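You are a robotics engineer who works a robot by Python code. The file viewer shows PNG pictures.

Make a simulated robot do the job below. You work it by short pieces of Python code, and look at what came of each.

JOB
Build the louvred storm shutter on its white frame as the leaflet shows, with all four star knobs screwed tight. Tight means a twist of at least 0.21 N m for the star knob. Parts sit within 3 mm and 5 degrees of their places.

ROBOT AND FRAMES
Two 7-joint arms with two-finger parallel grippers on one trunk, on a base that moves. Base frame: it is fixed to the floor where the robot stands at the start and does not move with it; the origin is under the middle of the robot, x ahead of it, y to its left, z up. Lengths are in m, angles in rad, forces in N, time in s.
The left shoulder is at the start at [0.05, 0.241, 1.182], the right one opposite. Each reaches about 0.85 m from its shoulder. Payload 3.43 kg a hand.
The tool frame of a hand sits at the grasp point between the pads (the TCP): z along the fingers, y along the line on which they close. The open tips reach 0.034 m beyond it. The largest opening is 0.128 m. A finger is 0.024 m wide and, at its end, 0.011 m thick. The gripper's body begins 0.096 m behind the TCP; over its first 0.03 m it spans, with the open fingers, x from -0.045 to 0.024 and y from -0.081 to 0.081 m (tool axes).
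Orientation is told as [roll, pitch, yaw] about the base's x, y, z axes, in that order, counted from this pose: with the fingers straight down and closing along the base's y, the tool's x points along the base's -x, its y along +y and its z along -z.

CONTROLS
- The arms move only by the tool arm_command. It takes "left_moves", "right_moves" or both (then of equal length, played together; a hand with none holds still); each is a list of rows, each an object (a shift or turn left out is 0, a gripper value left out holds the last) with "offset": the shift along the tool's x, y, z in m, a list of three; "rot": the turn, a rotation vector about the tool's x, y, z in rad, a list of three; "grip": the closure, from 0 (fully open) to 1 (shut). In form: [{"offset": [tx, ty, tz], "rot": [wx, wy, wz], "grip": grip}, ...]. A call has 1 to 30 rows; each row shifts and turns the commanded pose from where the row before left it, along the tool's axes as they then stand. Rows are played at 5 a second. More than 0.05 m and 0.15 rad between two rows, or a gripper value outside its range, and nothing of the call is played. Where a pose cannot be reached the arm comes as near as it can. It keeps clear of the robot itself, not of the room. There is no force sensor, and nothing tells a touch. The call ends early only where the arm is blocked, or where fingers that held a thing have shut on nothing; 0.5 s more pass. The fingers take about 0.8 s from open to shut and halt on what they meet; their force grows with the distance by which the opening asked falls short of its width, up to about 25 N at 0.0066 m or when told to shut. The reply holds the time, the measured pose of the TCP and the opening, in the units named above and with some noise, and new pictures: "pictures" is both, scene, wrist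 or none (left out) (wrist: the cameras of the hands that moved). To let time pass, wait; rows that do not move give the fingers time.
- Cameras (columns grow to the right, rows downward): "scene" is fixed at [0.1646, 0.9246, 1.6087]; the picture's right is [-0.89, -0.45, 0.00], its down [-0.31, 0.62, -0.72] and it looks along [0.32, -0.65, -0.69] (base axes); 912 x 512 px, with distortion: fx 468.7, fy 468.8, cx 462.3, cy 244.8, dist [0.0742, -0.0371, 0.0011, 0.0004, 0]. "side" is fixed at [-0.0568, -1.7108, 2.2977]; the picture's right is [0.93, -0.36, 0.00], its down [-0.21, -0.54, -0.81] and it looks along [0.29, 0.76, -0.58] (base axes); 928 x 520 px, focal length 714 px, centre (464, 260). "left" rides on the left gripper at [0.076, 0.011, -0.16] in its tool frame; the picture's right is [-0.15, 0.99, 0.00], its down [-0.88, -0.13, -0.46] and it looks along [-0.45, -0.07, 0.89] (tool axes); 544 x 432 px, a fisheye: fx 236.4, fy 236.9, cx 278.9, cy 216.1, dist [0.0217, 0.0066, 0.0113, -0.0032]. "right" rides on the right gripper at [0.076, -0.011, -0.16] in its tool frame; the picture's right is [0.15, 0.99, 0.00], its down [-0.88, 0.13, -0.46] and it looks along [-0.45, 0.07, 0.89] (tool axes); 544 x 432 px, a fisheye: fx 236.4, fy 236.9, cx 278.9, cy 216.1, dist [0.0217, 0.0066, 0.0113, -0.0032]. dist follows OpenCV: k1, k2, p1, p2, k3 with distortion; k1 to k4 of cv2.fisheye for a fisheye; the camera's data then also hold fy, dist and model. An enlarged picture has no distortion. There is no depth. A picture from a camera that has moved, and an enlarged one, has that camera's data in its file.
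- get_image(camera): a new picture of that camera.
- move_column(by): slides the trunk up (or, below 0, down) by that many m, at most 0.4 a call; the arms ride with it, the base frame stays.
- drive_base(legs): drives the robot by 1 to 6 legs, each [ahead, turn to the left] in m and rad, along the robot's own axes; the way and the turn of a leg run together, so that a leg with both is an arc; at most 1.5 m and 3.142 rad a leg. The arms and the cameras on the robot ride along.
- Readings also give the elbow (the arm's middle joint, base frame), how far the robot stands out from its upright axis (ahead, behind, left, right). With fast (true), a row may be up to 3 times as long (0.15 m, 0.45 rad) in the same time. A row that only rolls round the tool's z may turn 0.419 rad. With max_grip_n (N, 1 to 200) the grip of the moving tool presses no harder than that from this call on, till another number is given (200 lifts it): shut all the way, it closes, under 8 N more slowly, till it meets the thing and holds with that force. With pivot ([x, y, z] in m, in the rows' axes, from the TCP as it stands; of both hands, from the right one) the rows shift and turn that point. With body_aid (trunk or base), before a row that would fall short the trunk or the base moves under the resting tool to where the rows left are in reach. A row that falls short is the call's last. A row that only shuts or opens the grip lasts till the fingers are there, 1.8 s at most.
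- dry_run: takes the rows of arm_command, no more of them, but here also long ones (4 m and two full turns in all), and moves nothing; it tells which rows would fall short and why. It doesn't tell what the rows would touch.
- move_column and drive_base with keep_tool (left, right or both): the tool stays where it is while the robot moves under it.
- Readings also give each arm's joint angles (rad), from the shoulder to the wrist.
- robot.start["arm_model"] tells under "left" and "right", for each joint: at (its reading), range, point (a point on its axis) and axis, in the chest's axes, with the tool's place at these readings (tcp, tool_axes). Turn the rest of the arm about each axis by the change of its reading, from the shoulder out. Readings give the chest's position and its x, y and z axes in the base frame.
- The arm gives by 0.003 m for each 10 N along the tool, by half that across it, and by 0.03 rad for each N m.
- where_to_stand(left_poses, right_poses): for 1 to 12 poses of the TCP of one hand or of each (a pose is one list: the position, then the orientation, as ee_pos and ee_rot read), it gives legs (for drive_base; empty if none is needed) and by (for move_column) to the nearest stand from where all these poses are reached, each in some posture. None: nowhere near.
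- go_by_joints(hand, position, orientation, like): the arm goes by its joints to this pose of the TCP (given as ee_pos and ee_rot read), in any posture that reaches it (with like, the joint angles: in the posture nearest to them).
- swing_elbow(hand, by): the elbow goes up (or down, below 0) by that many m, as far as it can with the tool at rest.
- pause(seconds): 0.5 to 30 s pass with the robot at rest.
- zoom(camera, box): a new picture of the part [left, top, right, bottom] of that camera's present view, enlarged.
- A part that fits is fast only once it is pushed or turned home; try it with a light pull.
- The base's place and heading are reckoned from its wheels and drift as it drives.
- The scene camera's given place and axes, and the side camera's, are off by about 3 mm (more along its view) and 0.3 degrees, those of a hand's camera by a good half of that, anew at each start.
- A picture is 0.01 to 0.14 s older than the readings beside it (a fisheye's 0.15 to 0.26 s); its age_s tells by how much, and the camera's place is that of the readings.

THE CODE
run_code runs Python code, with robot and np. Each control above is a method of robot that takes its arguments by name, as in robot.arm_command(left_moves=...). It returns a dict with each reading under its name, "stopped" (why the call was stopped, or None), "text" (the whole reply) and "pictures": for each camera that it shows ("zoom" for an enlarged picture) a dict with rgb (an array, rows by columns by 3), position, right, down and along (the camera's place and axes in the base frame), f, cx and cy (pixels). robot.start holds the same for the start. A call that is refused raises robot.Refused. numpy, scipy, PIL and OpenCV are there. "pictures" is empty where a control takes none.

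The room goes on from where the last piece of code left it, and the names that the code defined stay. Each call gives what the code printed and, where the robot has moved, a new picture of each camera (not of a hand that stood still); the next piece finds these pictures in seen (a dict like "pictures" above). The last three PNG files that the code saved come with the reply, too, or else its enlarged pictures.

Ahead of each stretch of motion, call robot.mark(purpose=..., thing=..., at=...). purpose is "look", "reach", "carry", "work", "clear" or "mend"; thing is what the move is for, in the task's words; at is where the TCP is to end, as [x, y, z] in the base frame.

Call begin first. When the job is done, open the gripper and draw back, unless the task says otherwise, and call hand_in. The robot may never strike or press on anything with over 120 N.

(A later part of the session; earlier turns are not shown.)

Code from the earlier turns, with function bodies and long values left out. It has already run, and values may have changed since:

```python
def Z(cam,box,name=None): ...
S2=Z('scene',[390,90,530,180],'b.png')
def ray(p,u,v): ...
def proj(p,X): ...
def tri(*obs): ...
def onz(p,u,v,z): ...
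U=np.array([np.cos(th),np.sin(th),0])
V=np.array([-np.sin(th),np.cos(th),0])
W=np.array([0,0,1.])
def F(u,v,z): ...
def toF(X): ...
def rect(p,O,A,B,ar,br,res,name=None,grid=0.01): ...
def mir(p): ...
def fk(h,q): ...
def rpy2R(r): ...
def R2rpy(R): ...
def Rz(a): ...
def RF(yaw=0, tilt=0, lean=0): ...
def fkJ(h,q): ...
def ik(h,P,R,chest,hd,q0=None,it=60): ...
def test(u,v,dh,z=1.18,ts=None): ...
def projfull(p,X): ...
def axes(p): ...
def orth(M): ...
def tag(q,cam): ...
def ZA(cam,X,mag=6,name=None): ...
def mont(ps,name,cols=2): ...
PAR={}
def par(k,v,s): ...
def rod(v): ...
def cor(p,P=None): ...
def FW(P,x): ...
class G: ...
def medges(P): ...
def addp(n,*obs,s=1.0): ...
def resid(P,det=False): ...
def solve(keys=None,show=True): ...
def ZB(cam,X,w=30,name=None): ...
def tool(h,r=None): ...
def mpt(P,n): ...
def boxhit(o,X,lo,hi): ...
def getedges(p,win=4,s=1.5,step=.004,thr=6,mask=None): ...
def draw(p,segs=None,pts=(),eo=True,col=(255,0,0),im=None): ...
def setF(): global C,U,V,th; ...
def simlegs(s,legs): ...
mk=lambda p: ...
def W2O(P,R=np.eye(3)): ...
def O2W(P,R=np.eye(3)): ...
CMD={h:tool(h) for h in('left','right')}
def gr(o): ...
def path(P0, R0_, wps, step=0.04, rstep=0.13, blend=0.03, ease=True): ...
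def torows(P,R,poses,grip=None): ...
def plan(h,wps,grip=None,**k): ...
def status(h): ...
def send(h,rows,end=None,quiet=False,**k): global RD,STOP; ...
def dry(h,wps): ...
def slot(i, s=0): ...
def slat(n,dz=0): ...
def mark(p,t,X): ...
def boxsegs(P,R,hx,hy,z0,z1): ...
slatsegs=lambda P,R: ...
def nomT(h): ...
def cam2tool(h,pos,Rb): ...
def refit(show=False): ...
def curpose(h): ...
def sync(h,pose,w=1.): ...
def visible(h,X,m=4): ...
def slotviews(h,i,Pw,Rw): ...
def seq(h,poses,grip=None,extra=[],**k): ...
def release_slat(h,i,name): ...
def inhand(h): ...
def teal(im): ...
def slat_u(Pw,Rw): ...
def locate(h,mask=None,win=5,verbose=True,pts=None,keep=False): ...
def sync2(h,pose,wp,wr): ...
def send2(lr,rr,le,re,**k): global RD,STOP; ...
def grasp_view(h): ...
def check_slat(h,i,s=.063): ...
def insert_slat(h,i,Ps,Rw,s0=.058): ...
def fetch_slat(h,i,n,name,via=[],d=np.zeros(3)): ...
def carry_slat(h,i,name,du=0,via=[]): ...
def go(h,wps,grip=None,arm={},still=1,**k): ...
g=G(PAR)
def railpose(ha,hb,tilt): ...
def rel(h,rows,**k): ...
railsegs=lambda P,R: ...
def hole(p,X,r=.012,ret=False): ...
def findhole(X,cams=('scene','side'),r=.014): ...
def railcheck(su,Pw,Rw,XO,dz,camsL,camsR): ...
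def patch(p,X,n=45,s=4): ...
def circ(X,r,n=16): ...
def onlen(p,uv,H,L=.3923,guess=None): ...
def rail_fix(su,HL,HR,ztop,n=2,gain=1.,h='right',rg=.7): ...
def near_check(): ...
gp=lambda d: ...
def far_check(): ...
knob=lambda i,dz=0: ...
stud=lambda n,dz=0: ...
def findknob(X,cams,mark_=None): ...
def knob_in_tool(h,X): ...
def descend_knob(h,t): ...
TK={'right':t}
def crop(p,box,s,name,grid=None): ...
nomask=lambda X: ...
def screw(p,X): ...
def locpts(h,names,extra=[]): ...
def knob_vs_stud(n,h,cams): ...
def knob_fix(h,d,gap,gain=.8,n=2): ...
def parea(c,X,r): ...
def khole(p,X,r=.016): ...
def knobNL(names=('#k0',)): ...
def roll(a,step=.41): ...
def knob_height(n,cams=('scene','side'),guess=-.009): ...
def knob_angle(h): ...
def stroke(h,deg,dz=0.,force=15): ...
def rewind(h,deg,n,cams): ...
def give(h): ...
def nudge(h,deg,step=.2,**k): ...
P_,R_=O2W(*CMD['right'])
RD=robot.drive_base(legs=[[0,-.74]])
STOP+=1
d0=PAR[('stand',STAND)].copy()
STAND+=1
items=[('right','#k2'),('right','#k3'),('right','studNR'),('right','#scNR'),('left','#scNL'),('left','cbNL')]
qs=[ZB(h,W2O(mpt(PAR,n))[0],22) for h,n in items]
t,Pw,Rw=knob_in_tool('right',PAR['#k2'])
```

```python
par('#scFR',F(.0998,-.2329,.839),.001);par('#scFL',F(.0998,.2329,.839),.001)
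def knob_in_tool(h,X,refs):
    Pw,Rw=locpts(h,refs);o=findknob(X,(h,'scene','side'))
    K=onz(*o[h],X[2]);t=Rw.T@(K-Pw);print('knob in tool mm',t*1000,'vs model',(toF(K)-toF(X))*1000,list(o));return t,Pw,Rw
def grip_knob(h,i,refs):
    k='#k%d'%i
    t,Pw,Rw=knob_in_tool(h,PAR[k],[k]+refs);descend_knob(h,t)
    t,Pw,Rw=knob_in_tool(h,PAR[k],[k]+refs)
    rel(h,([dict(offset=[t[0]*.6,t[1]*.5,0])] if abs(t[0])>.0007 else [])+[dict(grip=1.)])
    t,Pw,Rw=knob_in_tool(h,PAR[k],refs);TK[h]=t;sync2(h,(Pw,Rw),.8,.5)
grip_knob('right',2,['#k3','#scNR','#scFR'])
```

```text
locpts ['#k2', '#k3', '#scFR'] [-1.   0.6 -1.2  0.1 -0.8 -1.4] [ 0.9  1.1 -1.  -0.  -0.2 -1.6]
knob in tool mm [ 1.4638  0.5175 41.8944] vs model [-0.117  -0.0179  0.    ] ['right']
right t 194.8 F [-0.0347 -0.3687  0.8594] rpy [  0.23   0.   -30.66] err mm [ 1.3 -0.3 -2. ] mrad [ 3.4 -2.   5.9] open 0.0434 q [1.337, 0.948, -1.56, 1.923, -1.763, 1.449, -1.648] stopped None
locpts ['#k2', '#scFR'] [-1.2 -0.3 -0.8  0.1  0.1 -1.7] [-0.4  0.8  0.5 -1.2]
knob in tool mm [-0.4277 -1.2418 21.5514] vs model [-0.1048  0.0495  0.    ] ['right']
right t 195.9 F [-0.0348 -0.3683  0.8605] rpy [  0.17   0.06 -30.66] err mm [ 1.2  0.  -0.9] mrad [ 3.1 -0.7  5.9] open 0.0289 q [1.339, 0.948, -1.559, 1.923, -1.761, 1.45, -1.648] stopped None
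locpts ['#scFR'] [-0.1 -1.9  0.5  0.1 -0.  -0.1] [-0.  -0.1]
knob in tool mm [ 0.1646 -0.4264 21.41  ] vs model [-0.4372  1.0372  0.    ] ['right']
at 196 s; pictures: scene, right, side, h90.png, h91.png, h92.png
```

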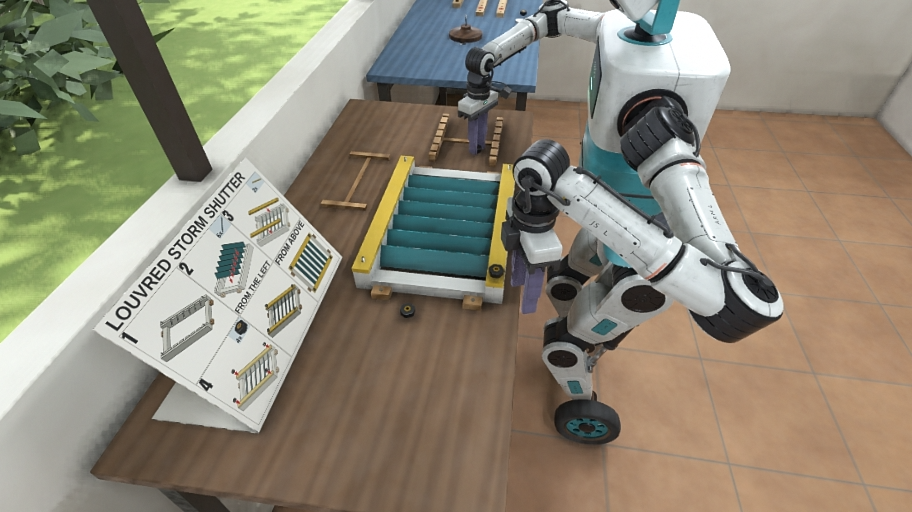

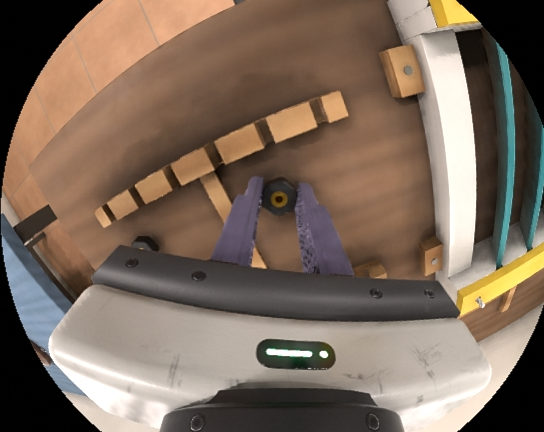

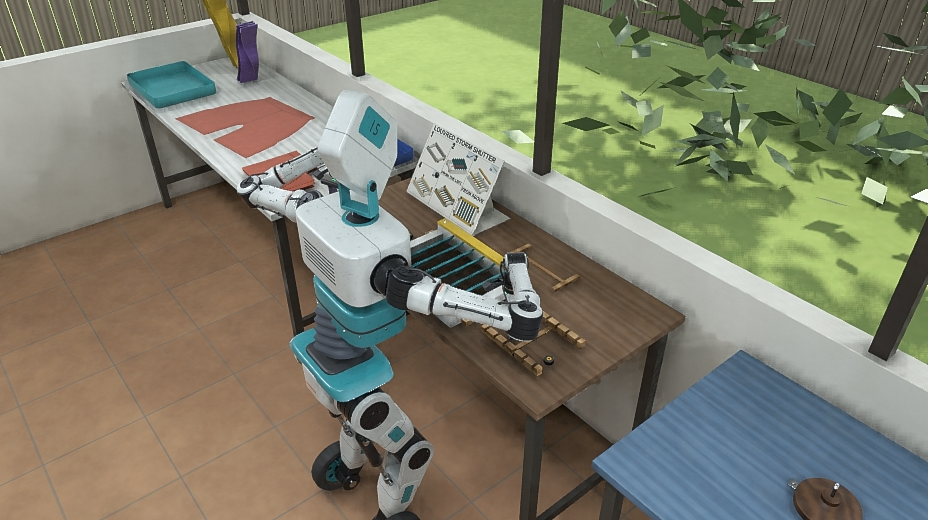

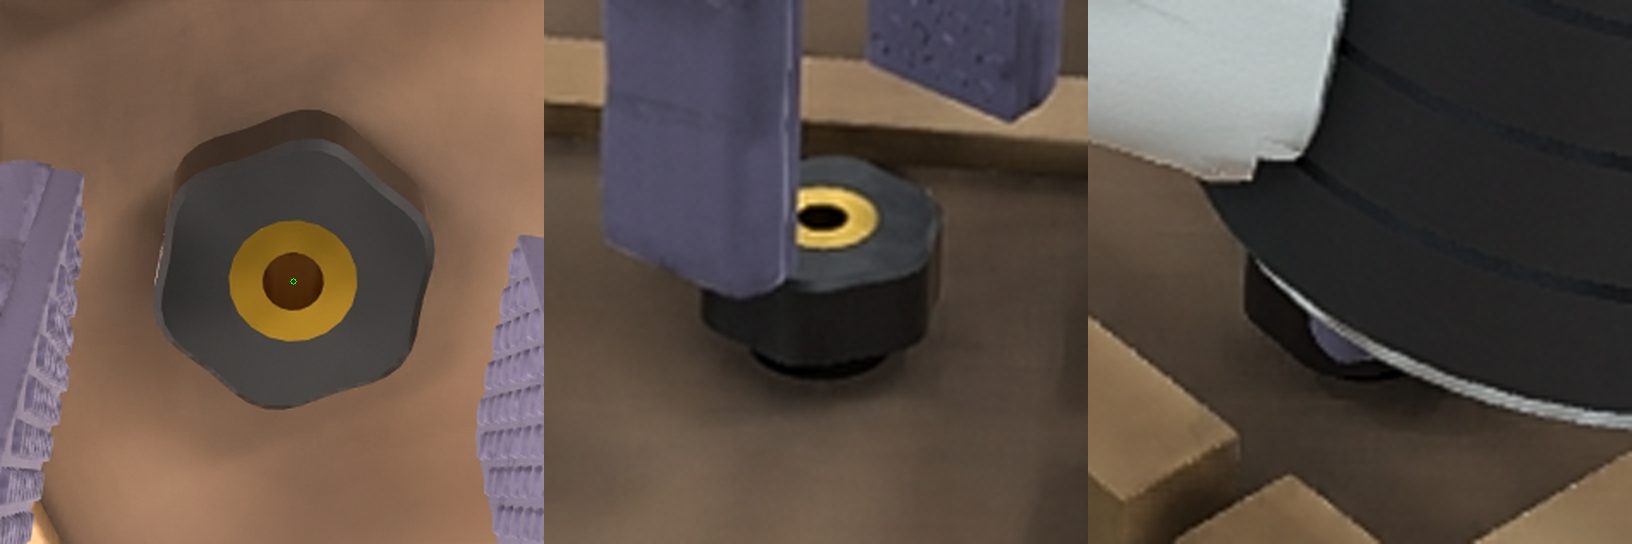

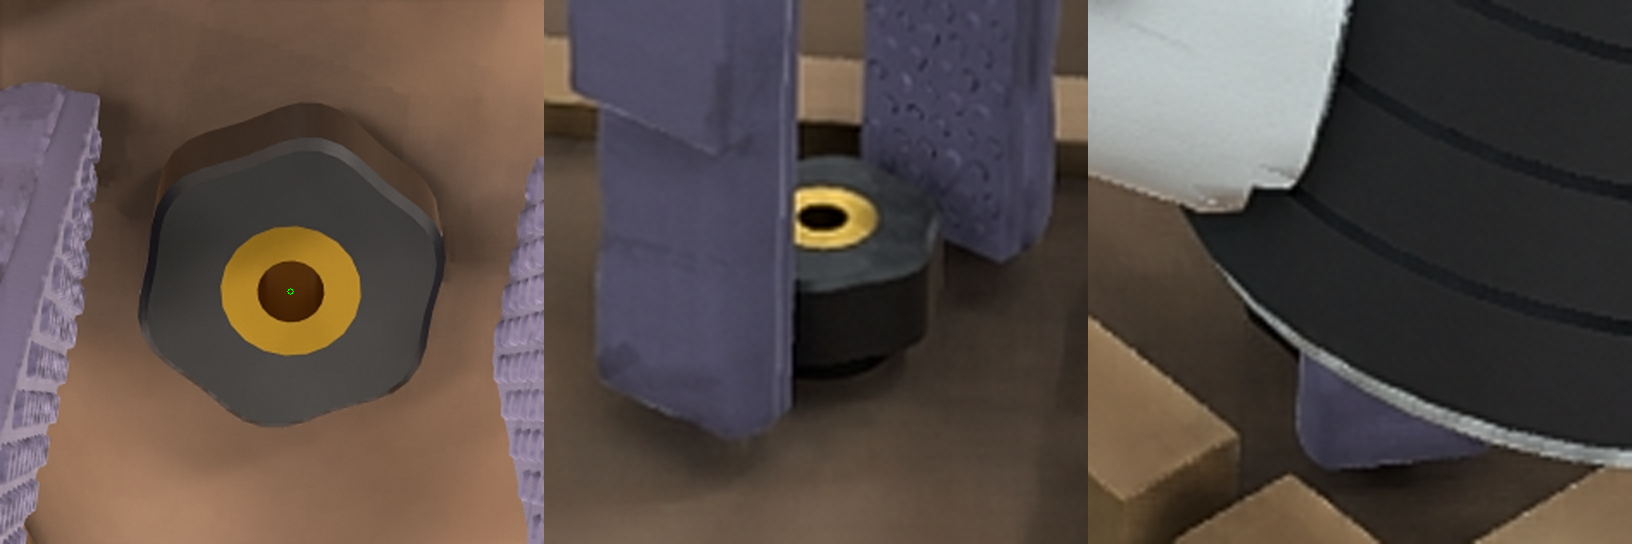

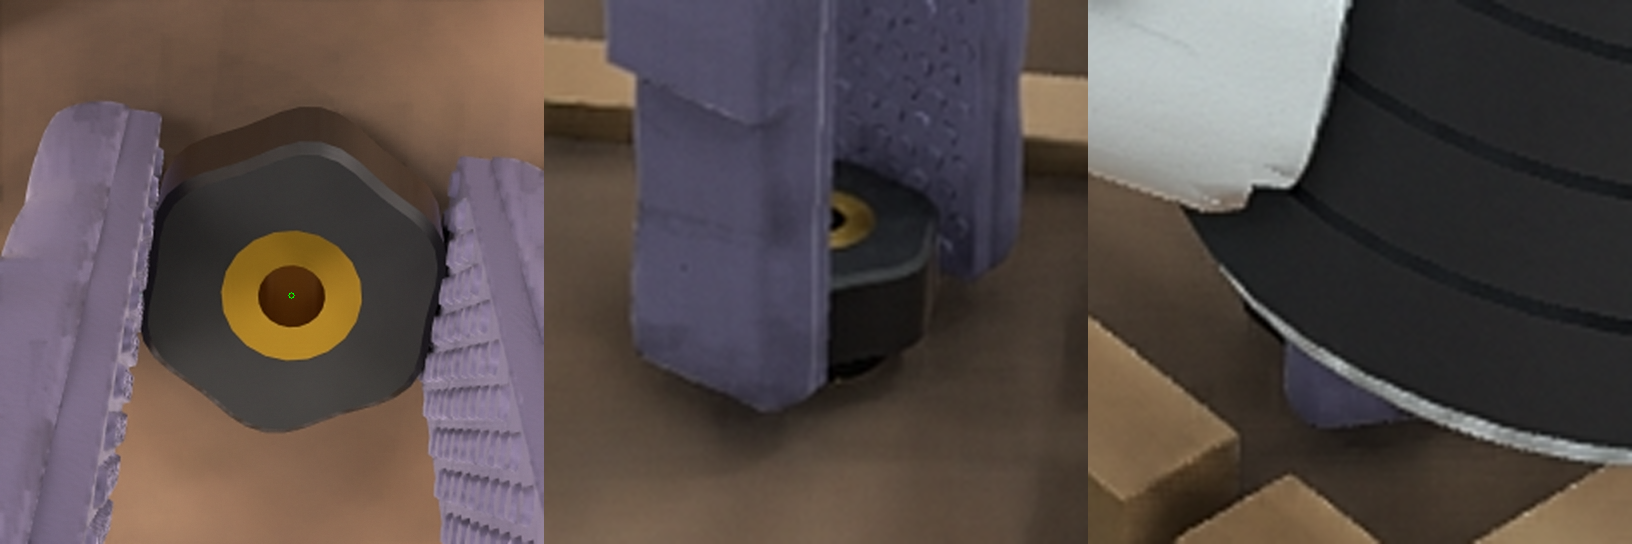

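```python
import inspect
status('right')
P_,R_=O2W(*CMD['right']);print(toF(P_),toF(stud('FR',.03)))
wps=[(P_+W*.1,R_),(stud('FR',.03),RF(-40)),(stud('FR',.005),RF(-40))]
r=dry('right',wps)
```

```text
right t 195.9 F [-0.0348 -0.3683  0.8605] rpy [  0.17   0.06 -30.66] err mm [ 0.6 -0.1  0.5] mrad [2.1 0.2 4.3] open 0.0289 q [1.339, 0.948, -1.559, 1.923, -1.761, 1.45, -1.648] stopped None
[-0.0354 -0.3682  0.86  ] [ 0.1436 -0.1961  0.9651]
every row is in reach
at 196 s; pictures: scene, side
```

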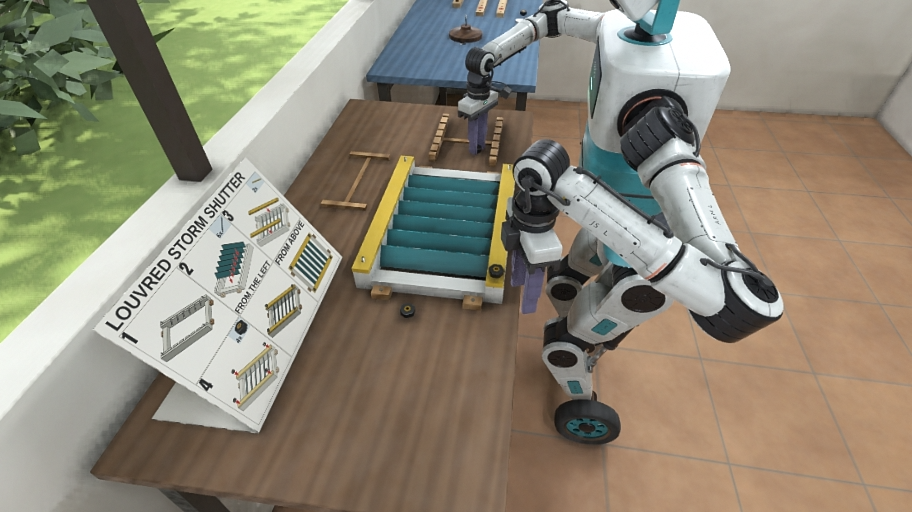

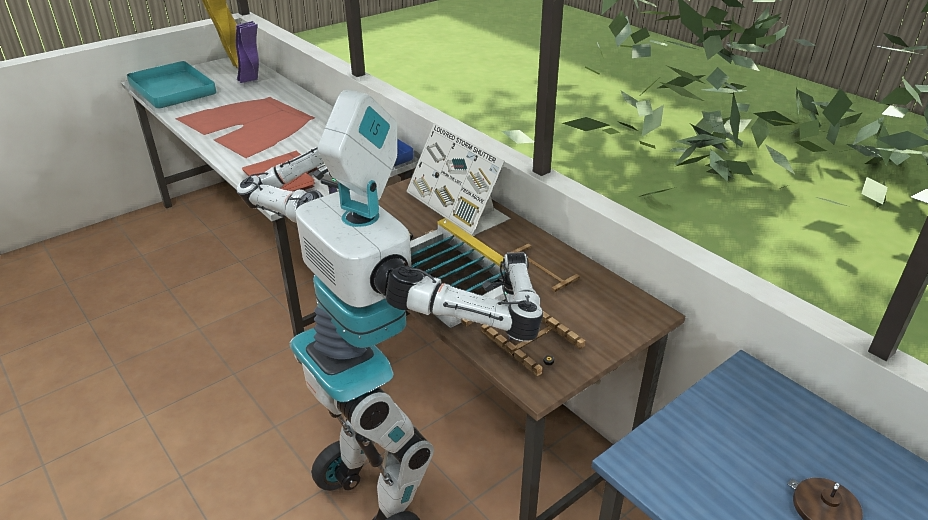

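```python
mark('carry','second star knob',stud('FR'))
go('right',wps,step=.035)
locpts('right',['#scFR','#k3','#scNR'])
d=knob_vs_stud('FR','right',('scene','side','right'))
```

```text
right t 198.8 F [ 0.1415 -0.1968  0.9433] rpy [ -0.11  -0.11 -39.72] err mm [-2.1 -0.7  3.2] mrad [-2.8 -0.3  4.9] open 0.0289 q [1.529, 0.11, -1.484, 0.857, -1.658, 1.607, -1.731] stopped None
locpts ['#scFR', '#k3'] [ 0.9 -0.3 -0.4  0.   0.  -0.2] [ 0.1 -0.1 -0.   0.2]
seen by ['scene', 'right'] top [ 0.1417 -0.1969  0.9207] [0.11 0.11] bottom - stud top mm [-1.91 -0.84  7.14] in tool [-0.17 -0.32 21.93]
at 199 s; pictures: scene, right, side, h93.png
```

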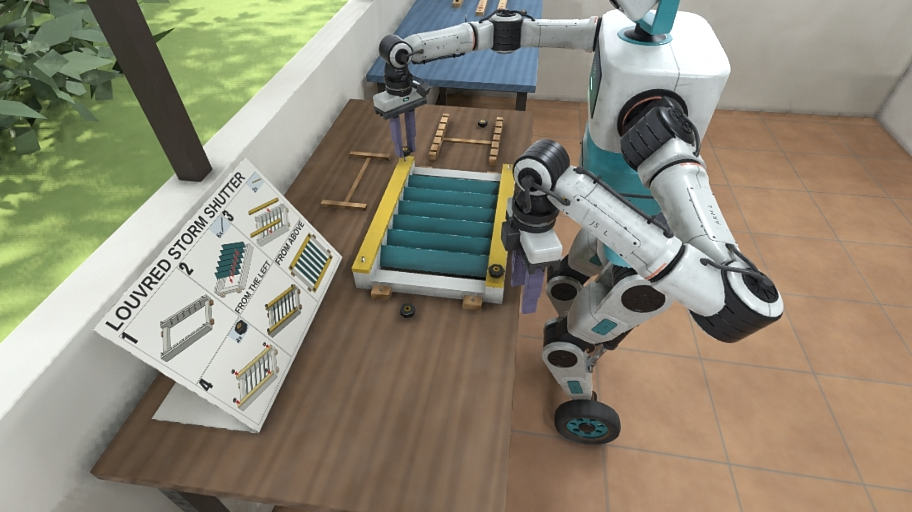

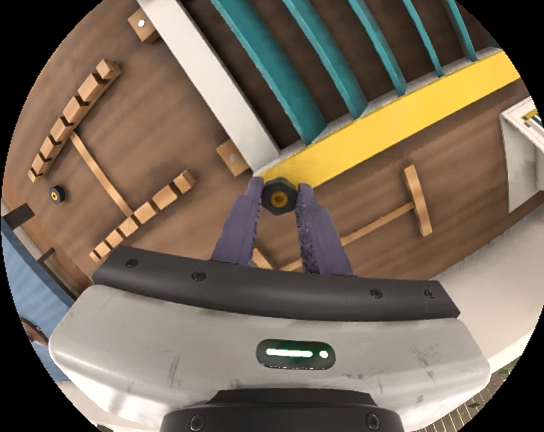

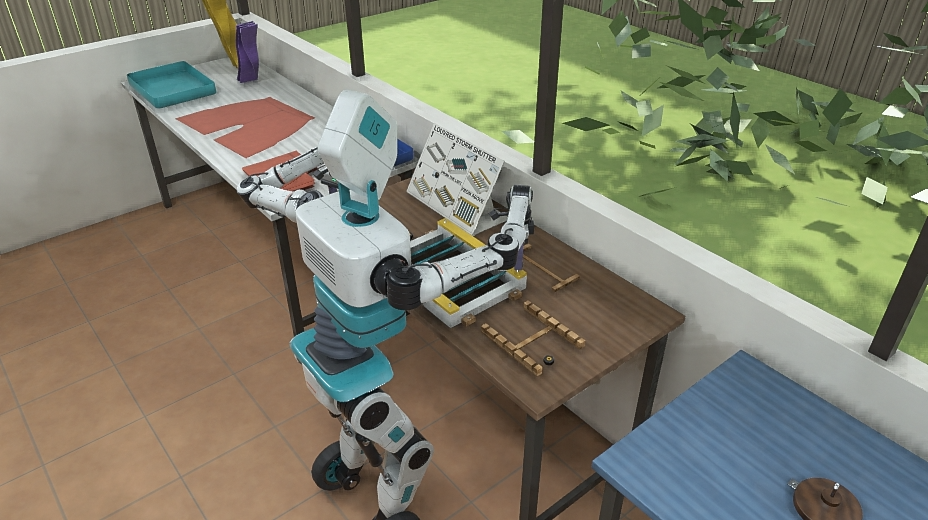

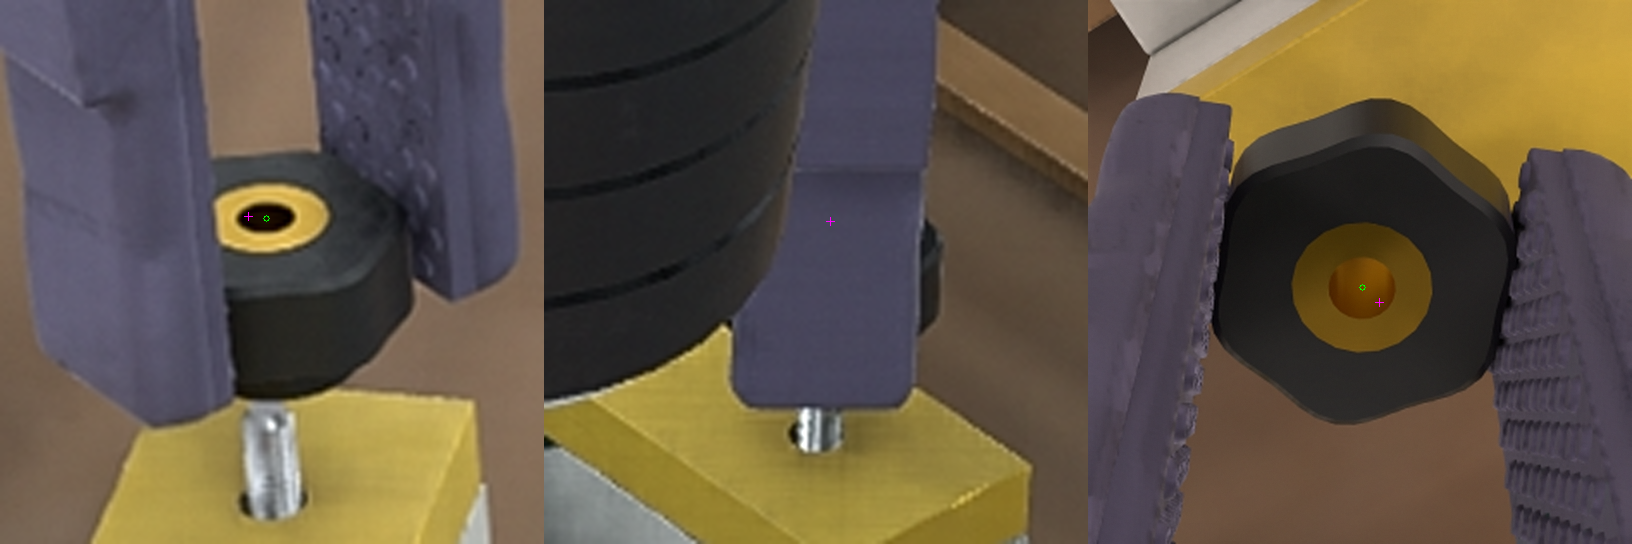

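```python
knob_fix('right',d,.003,.65)
locpts('right',['#scFR','#k3','#scNR'])
d=knob_vs_stud('FR','right',('scene','side','right'))
```

```text
right t 199.4 F [ 0.1429 -0.196   0.9363] rpy [ -0.11  -0.17 -39.77] err mm [-1.9 -0.4  0.4] mrad [-3.5 -1.   3.9] open 0.0289 q [1.522, 0.099, -1.487, 0.838, -1.662, 1.599, -1.742] stopped None
locpts ['#scFR', '#k3'] [-0.3  0.  -2.  -0.  -0.  -1.3] [ 0.  -0.5 -0.1  1.2]
seen by ['scene', 'right'] top [ 0.1437 -0.1966  0.9156] [0.19 0.19] bottom - stud top mm [ 0.08 -0.52  2.08] in tool [-0.85 -0.11 23.31]
at 199 s; pictures: scene, right, side, h94.png
```

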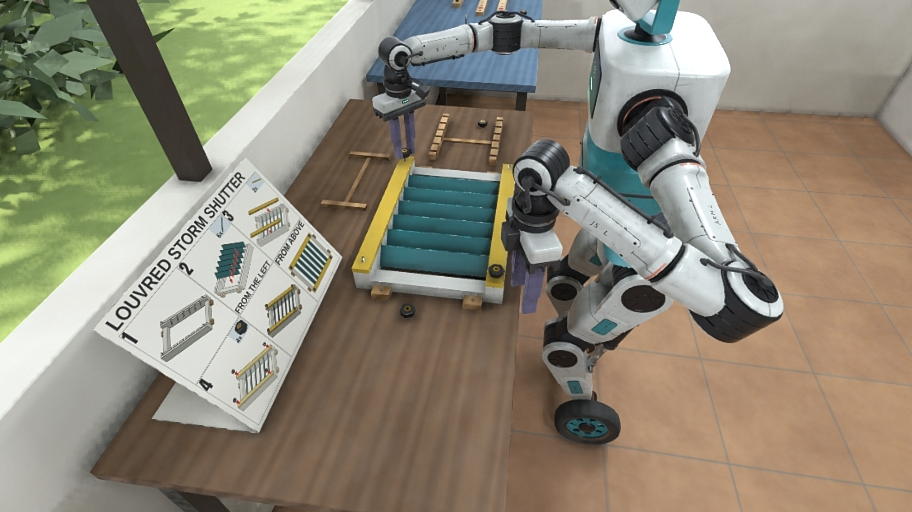

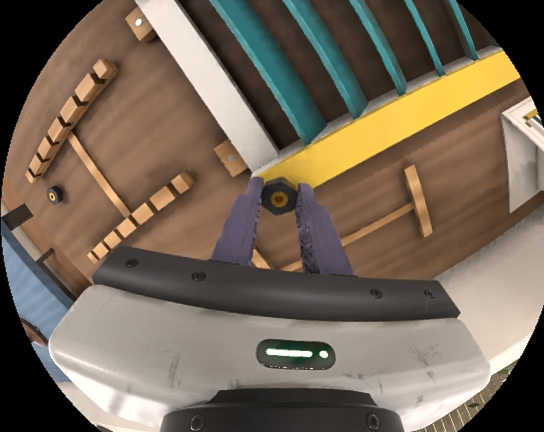

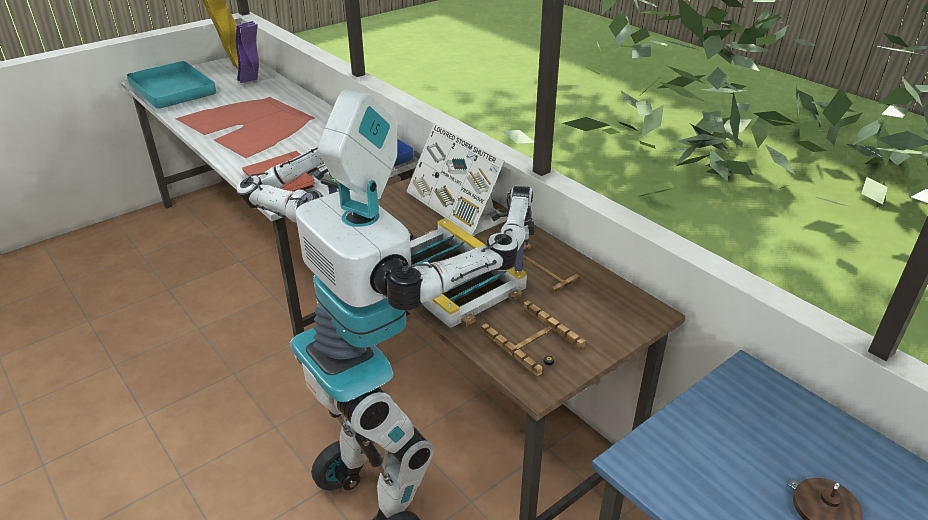

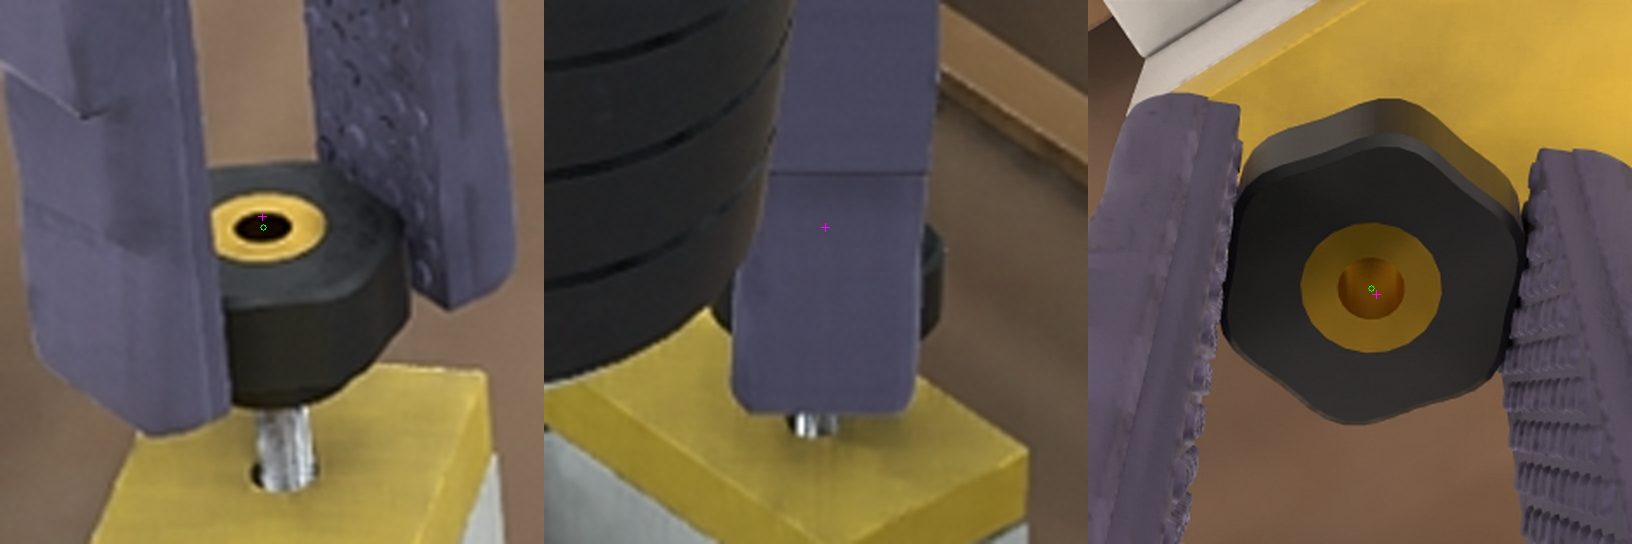

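```python
r=robot.get_image(camera='right');print(r['text'][:600])
locpts('right',['#scFR','#k3','#scNR'])
d=knob_vs_stud('FR','right',('scene','side','right'))
```

```text
taken
locpts ['#scFR', '#k3'] [-0.3  0.  -2.  -0.  -0.  -1.3] [ 0.  -0.5 -0.1  1.2]
seen by ['scene', 'right'] top [ 0.1437 -0.1967  0.9156] [0.19 0.19] bottom - stud top mm [ 0.07 -0.52  2.08] in tool [-0.85 -0.11 23.29]
at 199 s; pictures: h94.png
```

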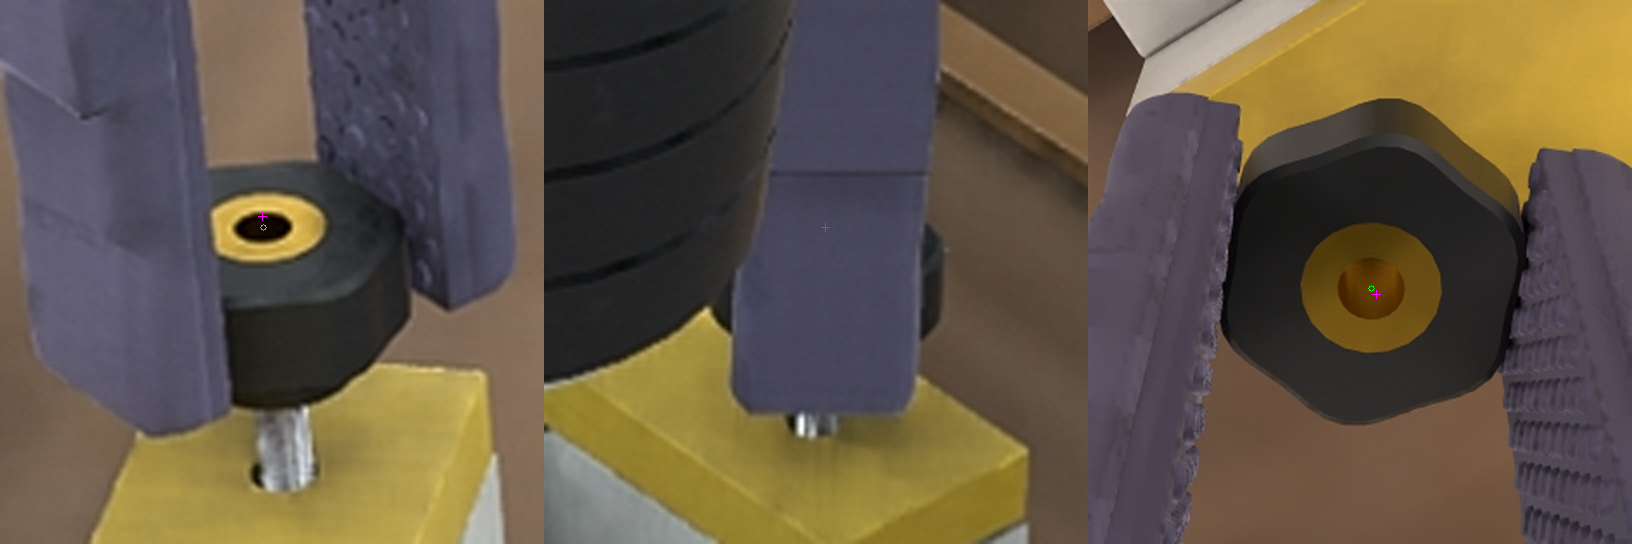

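```python
P,R=O2W(*CMD['right'])
P1=P+V*.0006-U*.0002-W*.0007
seq('right',[(P1,R),(P1-W*.0022,R),(P1-W*.0045,R)],extra=[dict(),dict()])
locpts('right',['#scFR','#k3','#scNR'])
d=knob_vs_stud('FR','right',('scene','side','right'))
```

```text
right t 200.5 F [ 0.1438 -0.1948  0.9301] rpy [ -0.11  -0.11 -39.77] err mm [-0.8  0.2 -0.6] mrad [-2.8 -0.3  3.9] open 0.0289 q [1.511, 0.098, -1.491, 0.836, -1.665, 1.587, -1.74] stopped None
locpts ['#scFR', '#k3'] [ 0.9 -0.2  2.1 -0.   0.4 -0.7] [-0.1 -0.3  0.3  0.7]
seen by ['scene', 'right'] top [ 0.1432 -0.1951  0.9091] [0.2 0.2] bottom - stud top mm [-0.4   1.02 -4.44] in tool [ 0.31 -0.34 20.54]
at 201 s; pictures: scene, right, side, h95.png
```

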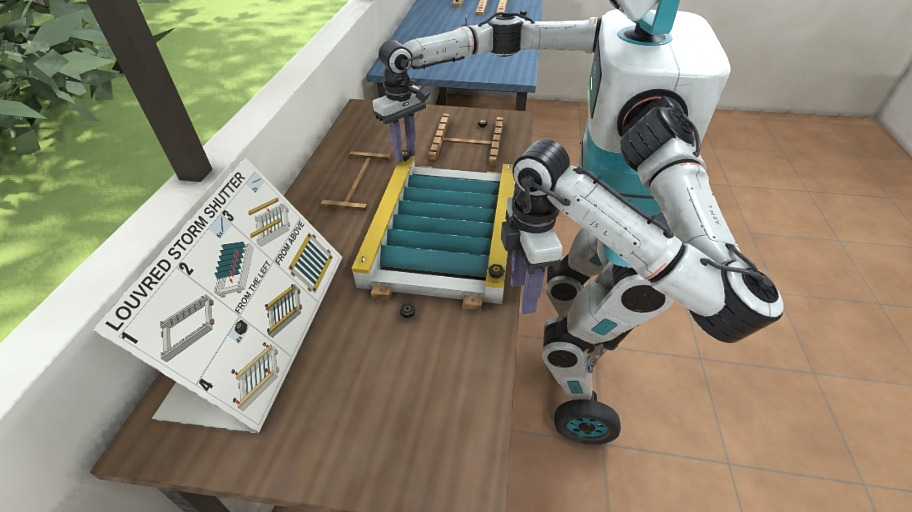

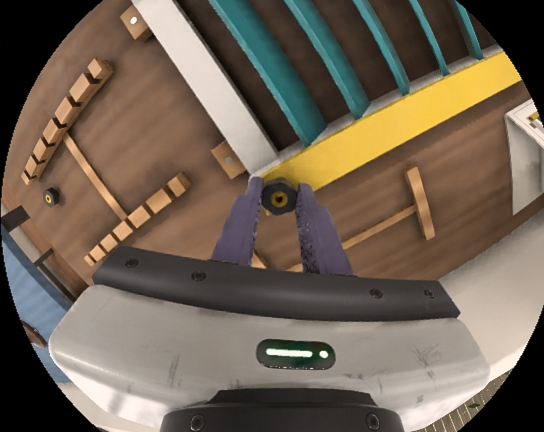

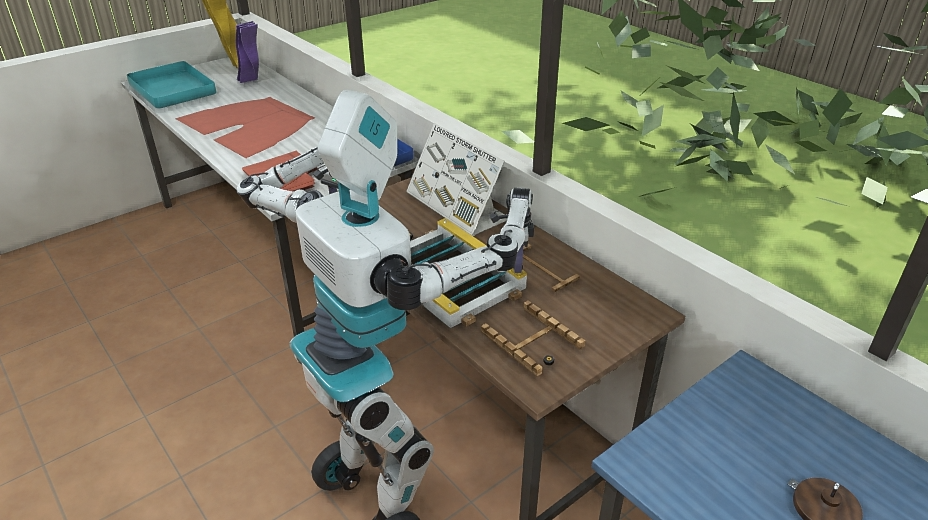

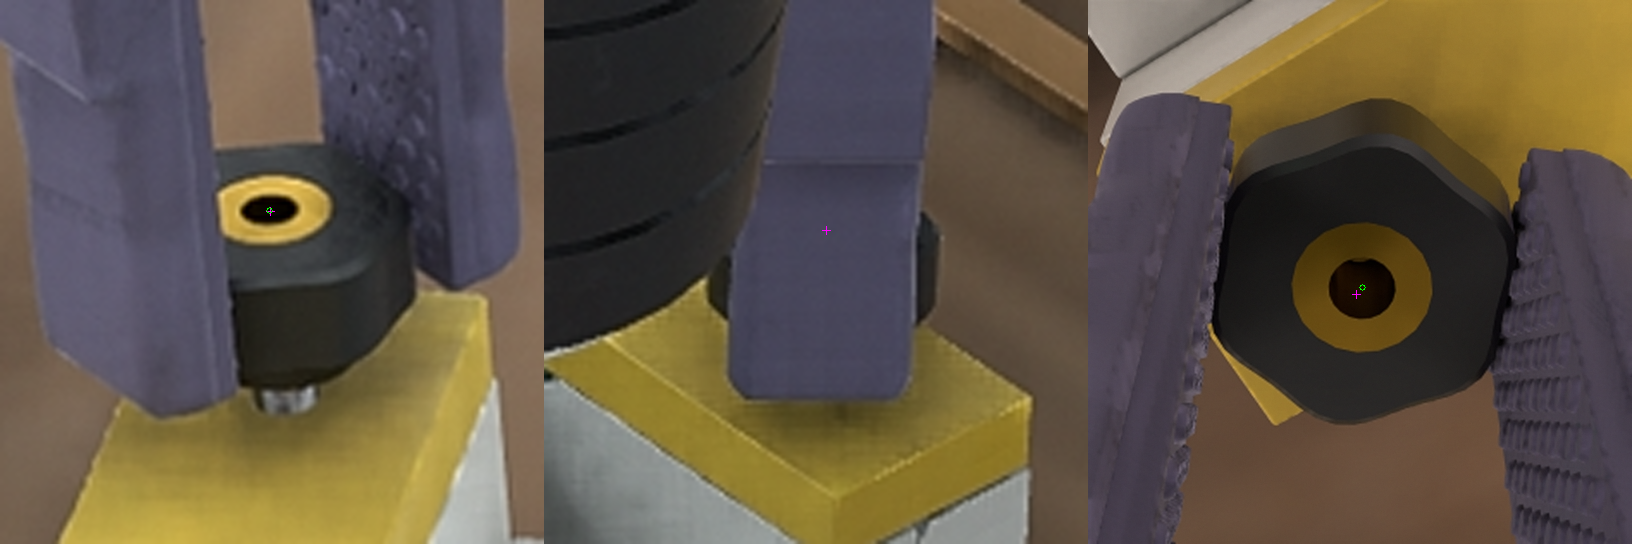

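```python
P,R=O2W(*CMD['right']);print(toF(P))
mark('work','second star knob',stud('FR',-.0095))
P1=P-V*.0005-U*.0005
seq('right',[(P1-W*.0025,R),(P1-W*.005,R)],extra=[dict()])
inhand('right');knob_height('FR',('scene',),-.0075)
rel('right',roll(np.radians(255),.38))
a,t=knob_angle('right');print(give('right'))
knob_height('FR',('scene','side','right'),-.008)
```

```text
[ 0.1446 -0.195   0.9307]
right t 201.2 F [ 0.1436 -0.1944  0.9277] rpy [ -0.    -0.29 -39.83] err mm [-0.5  1.1  2. ] mrad [-3.2 -3.8  2.9] open 0.0289 q [1.508, 0.099, -1.494, 0.843, -1.67, 1.581, -1.737] stopped None
gap to rail mm {'scene': np.float64(3.89)}
right t 204.2 F [ 0.1439 -0.1967  0.9279] rpy [-0.23  0.06 65.19] err mm [-0.2 -1.2  2.2] mrad [-2.6 -3.2  3.3] open 0.0279 q [1.47, 0.094, -1.407, 0.836, -1.754, 1.618, 2.704] stopped None
knob angle in fingers -5.3 deg r 15.07 amp 0.70 centre [ 1.16 -0.44 21.5 ]
3.0710657820352267
gap to rail mm {'side': np.float64(3.23)}
at 204 s; pictures: scene, right, side, h96.png, h97.png
```

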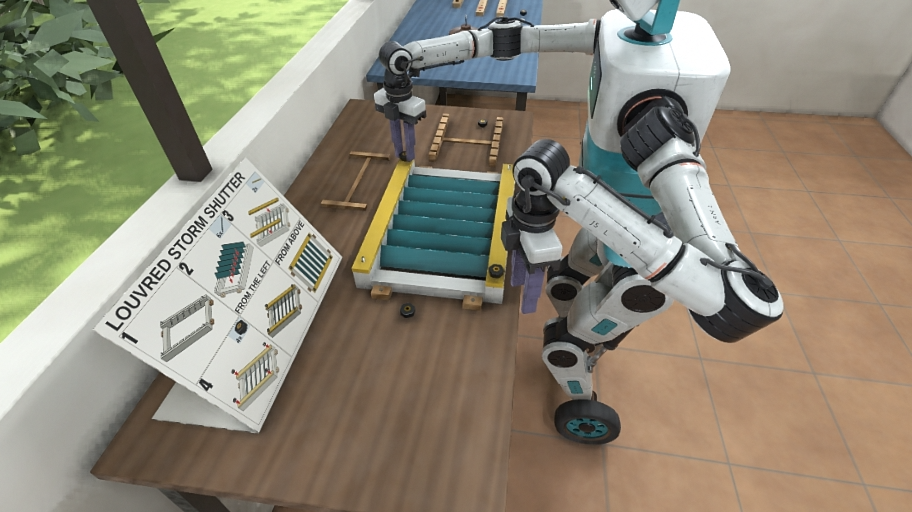

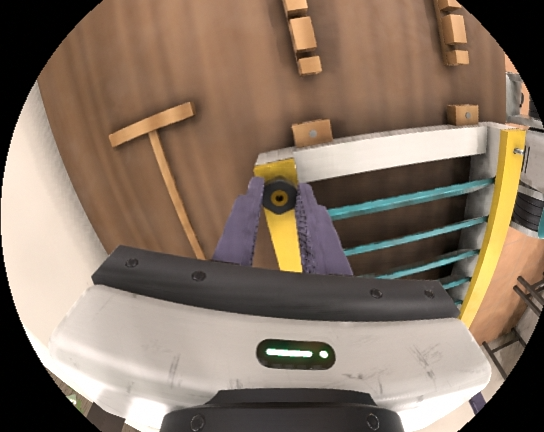

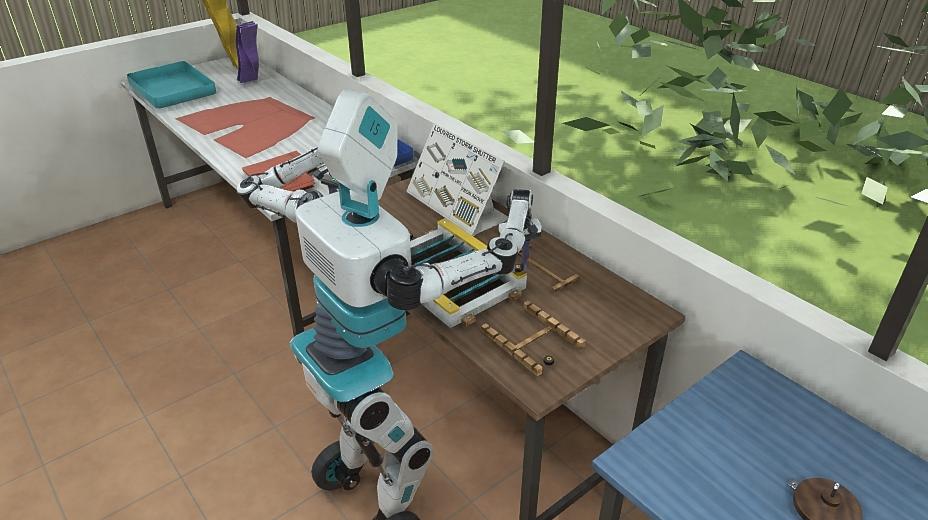

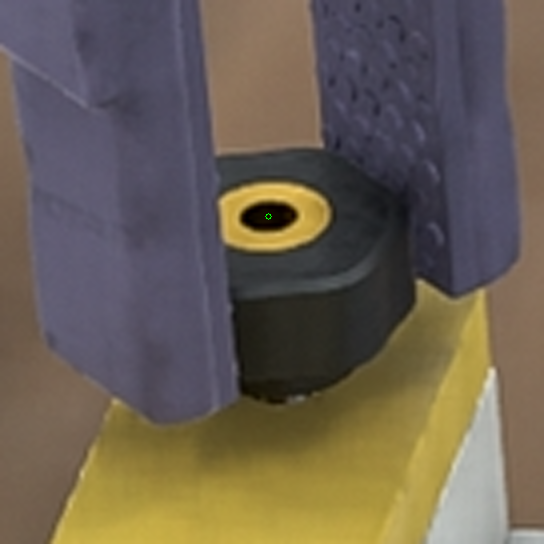

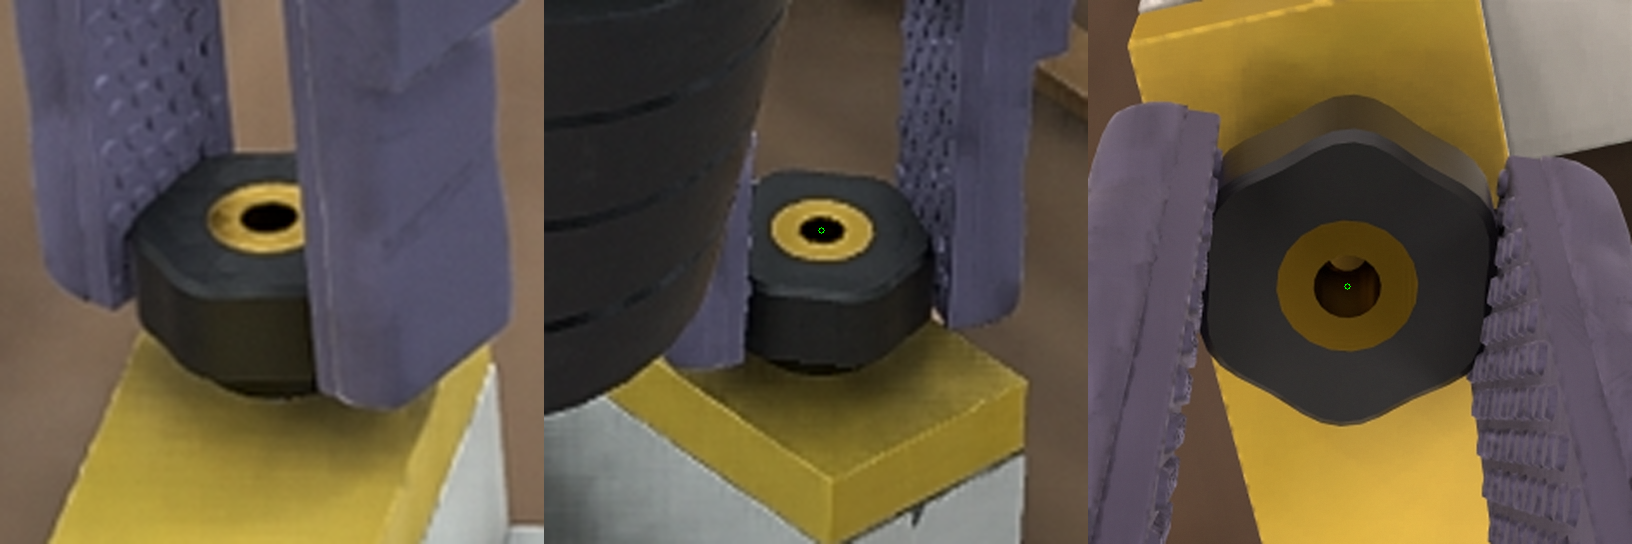

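```python
for i in range(3):
    o=rewind('right',300-a,'FR',('side','right'))
    a,t=stroke('right',300-a)
    print('give',give('right'));o=knob_height('FR',('side',),-.009)
    if a is None or abs(a)>12: break
```

```text
right t 208.1 F [ 0.1434 -0.1954  0.9261] rpy [-0.    0.29 10.42] err mm [-0.7  0.1  0.4] mrad [-0.9  4.9  2.6] open 0.0419 q [1.524, 0.093, -1.536, 0.822, -1.623, 1.566, -2.625] stopped None
gap to rail mm {'side': np.float64(3.36)}
right t 212.3 F [ 0.1444 -0.1971  0.9261] rpy [-0.11  0.17 64.79] err mm [ 0.3 -1.6  0.4] mrad [-3.6 -0.6 -3.7] open 0.029 q [1.468, 0.096, -1.412, 0.838, -1.752, 1.613, 2.709] stopped None
knob angle in fingers 1.4 deg r 15.15 amp 0.76 centre [ 0.41 -0.42 21.5 ]
give -2.2251724231568746
gap to rail mm {'side': np.float64(2.5)}
right t 216.3 F [ 0.1421 -0.1958  0.9246] rpy [-0.11  0.06  3.71] err mm [-2.  -0.4 -1.1] mrad [-2.1  0.9  2.4] open 0.0419 q [1.518, 0.103, -1.538, 0.843, -1.628, 1.559, -2.496] stopped None
gap to rail mm {'side': np.float64(2.51)}
right t 220.9 F [ 0.1438 -0.1974  0.9248] rpy [-0.11  0.57 64.73] err mm [-0.3 -1.9 -0.9] mrad [-9.9  2.4 -4.7] open 0.0302 q [1.459, 0.089, -1.396, 0.826, -1.772, 1.623, 2.704] stopped None
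knob angle in fingers 0.2 deg r 15.16 amp 0.75 centre [-0.57 -0.42 21.5 ]
give -4.45165875033415
gap to rail mm {'side': np.float64(1.66)}
right t 224.8 F [ 0.1426 -0.1952  0.9265] rpy [-0.23 -0.06  4.8 ] err mm [-1.5  0.3  0.8] mrad [-3.9 -1.3 -0.2] open 0.0421 q [1.518, 0.103, -1.534, 0.845, -1.634, 1.56, -2.515] stopped None
gap to rail mm {'side': np.float64(1.62)}
right t 229.2 F [ 0.1457 -0.1969  0.9256] rpy [-0.06  0.17 64.39] err mm [ 1.6 -1.4 -0.1] mrad [ -3.1   0.4 -10.7] open 0.0282 q [1.475, 0.094, -1.422, 0.831, -1.738, 1.611, 2.714] stopped None
knob angle in fingers -6.3 deg r 14.98 amp 0.71 centre [ 1.55 -0.55 21.5 ]
give -10.607675173029303
gap to rail mm {'side': np.float64(0.84)}
at 229 s; pictures: scene, side, h101.png, h102.png, h103.png
```

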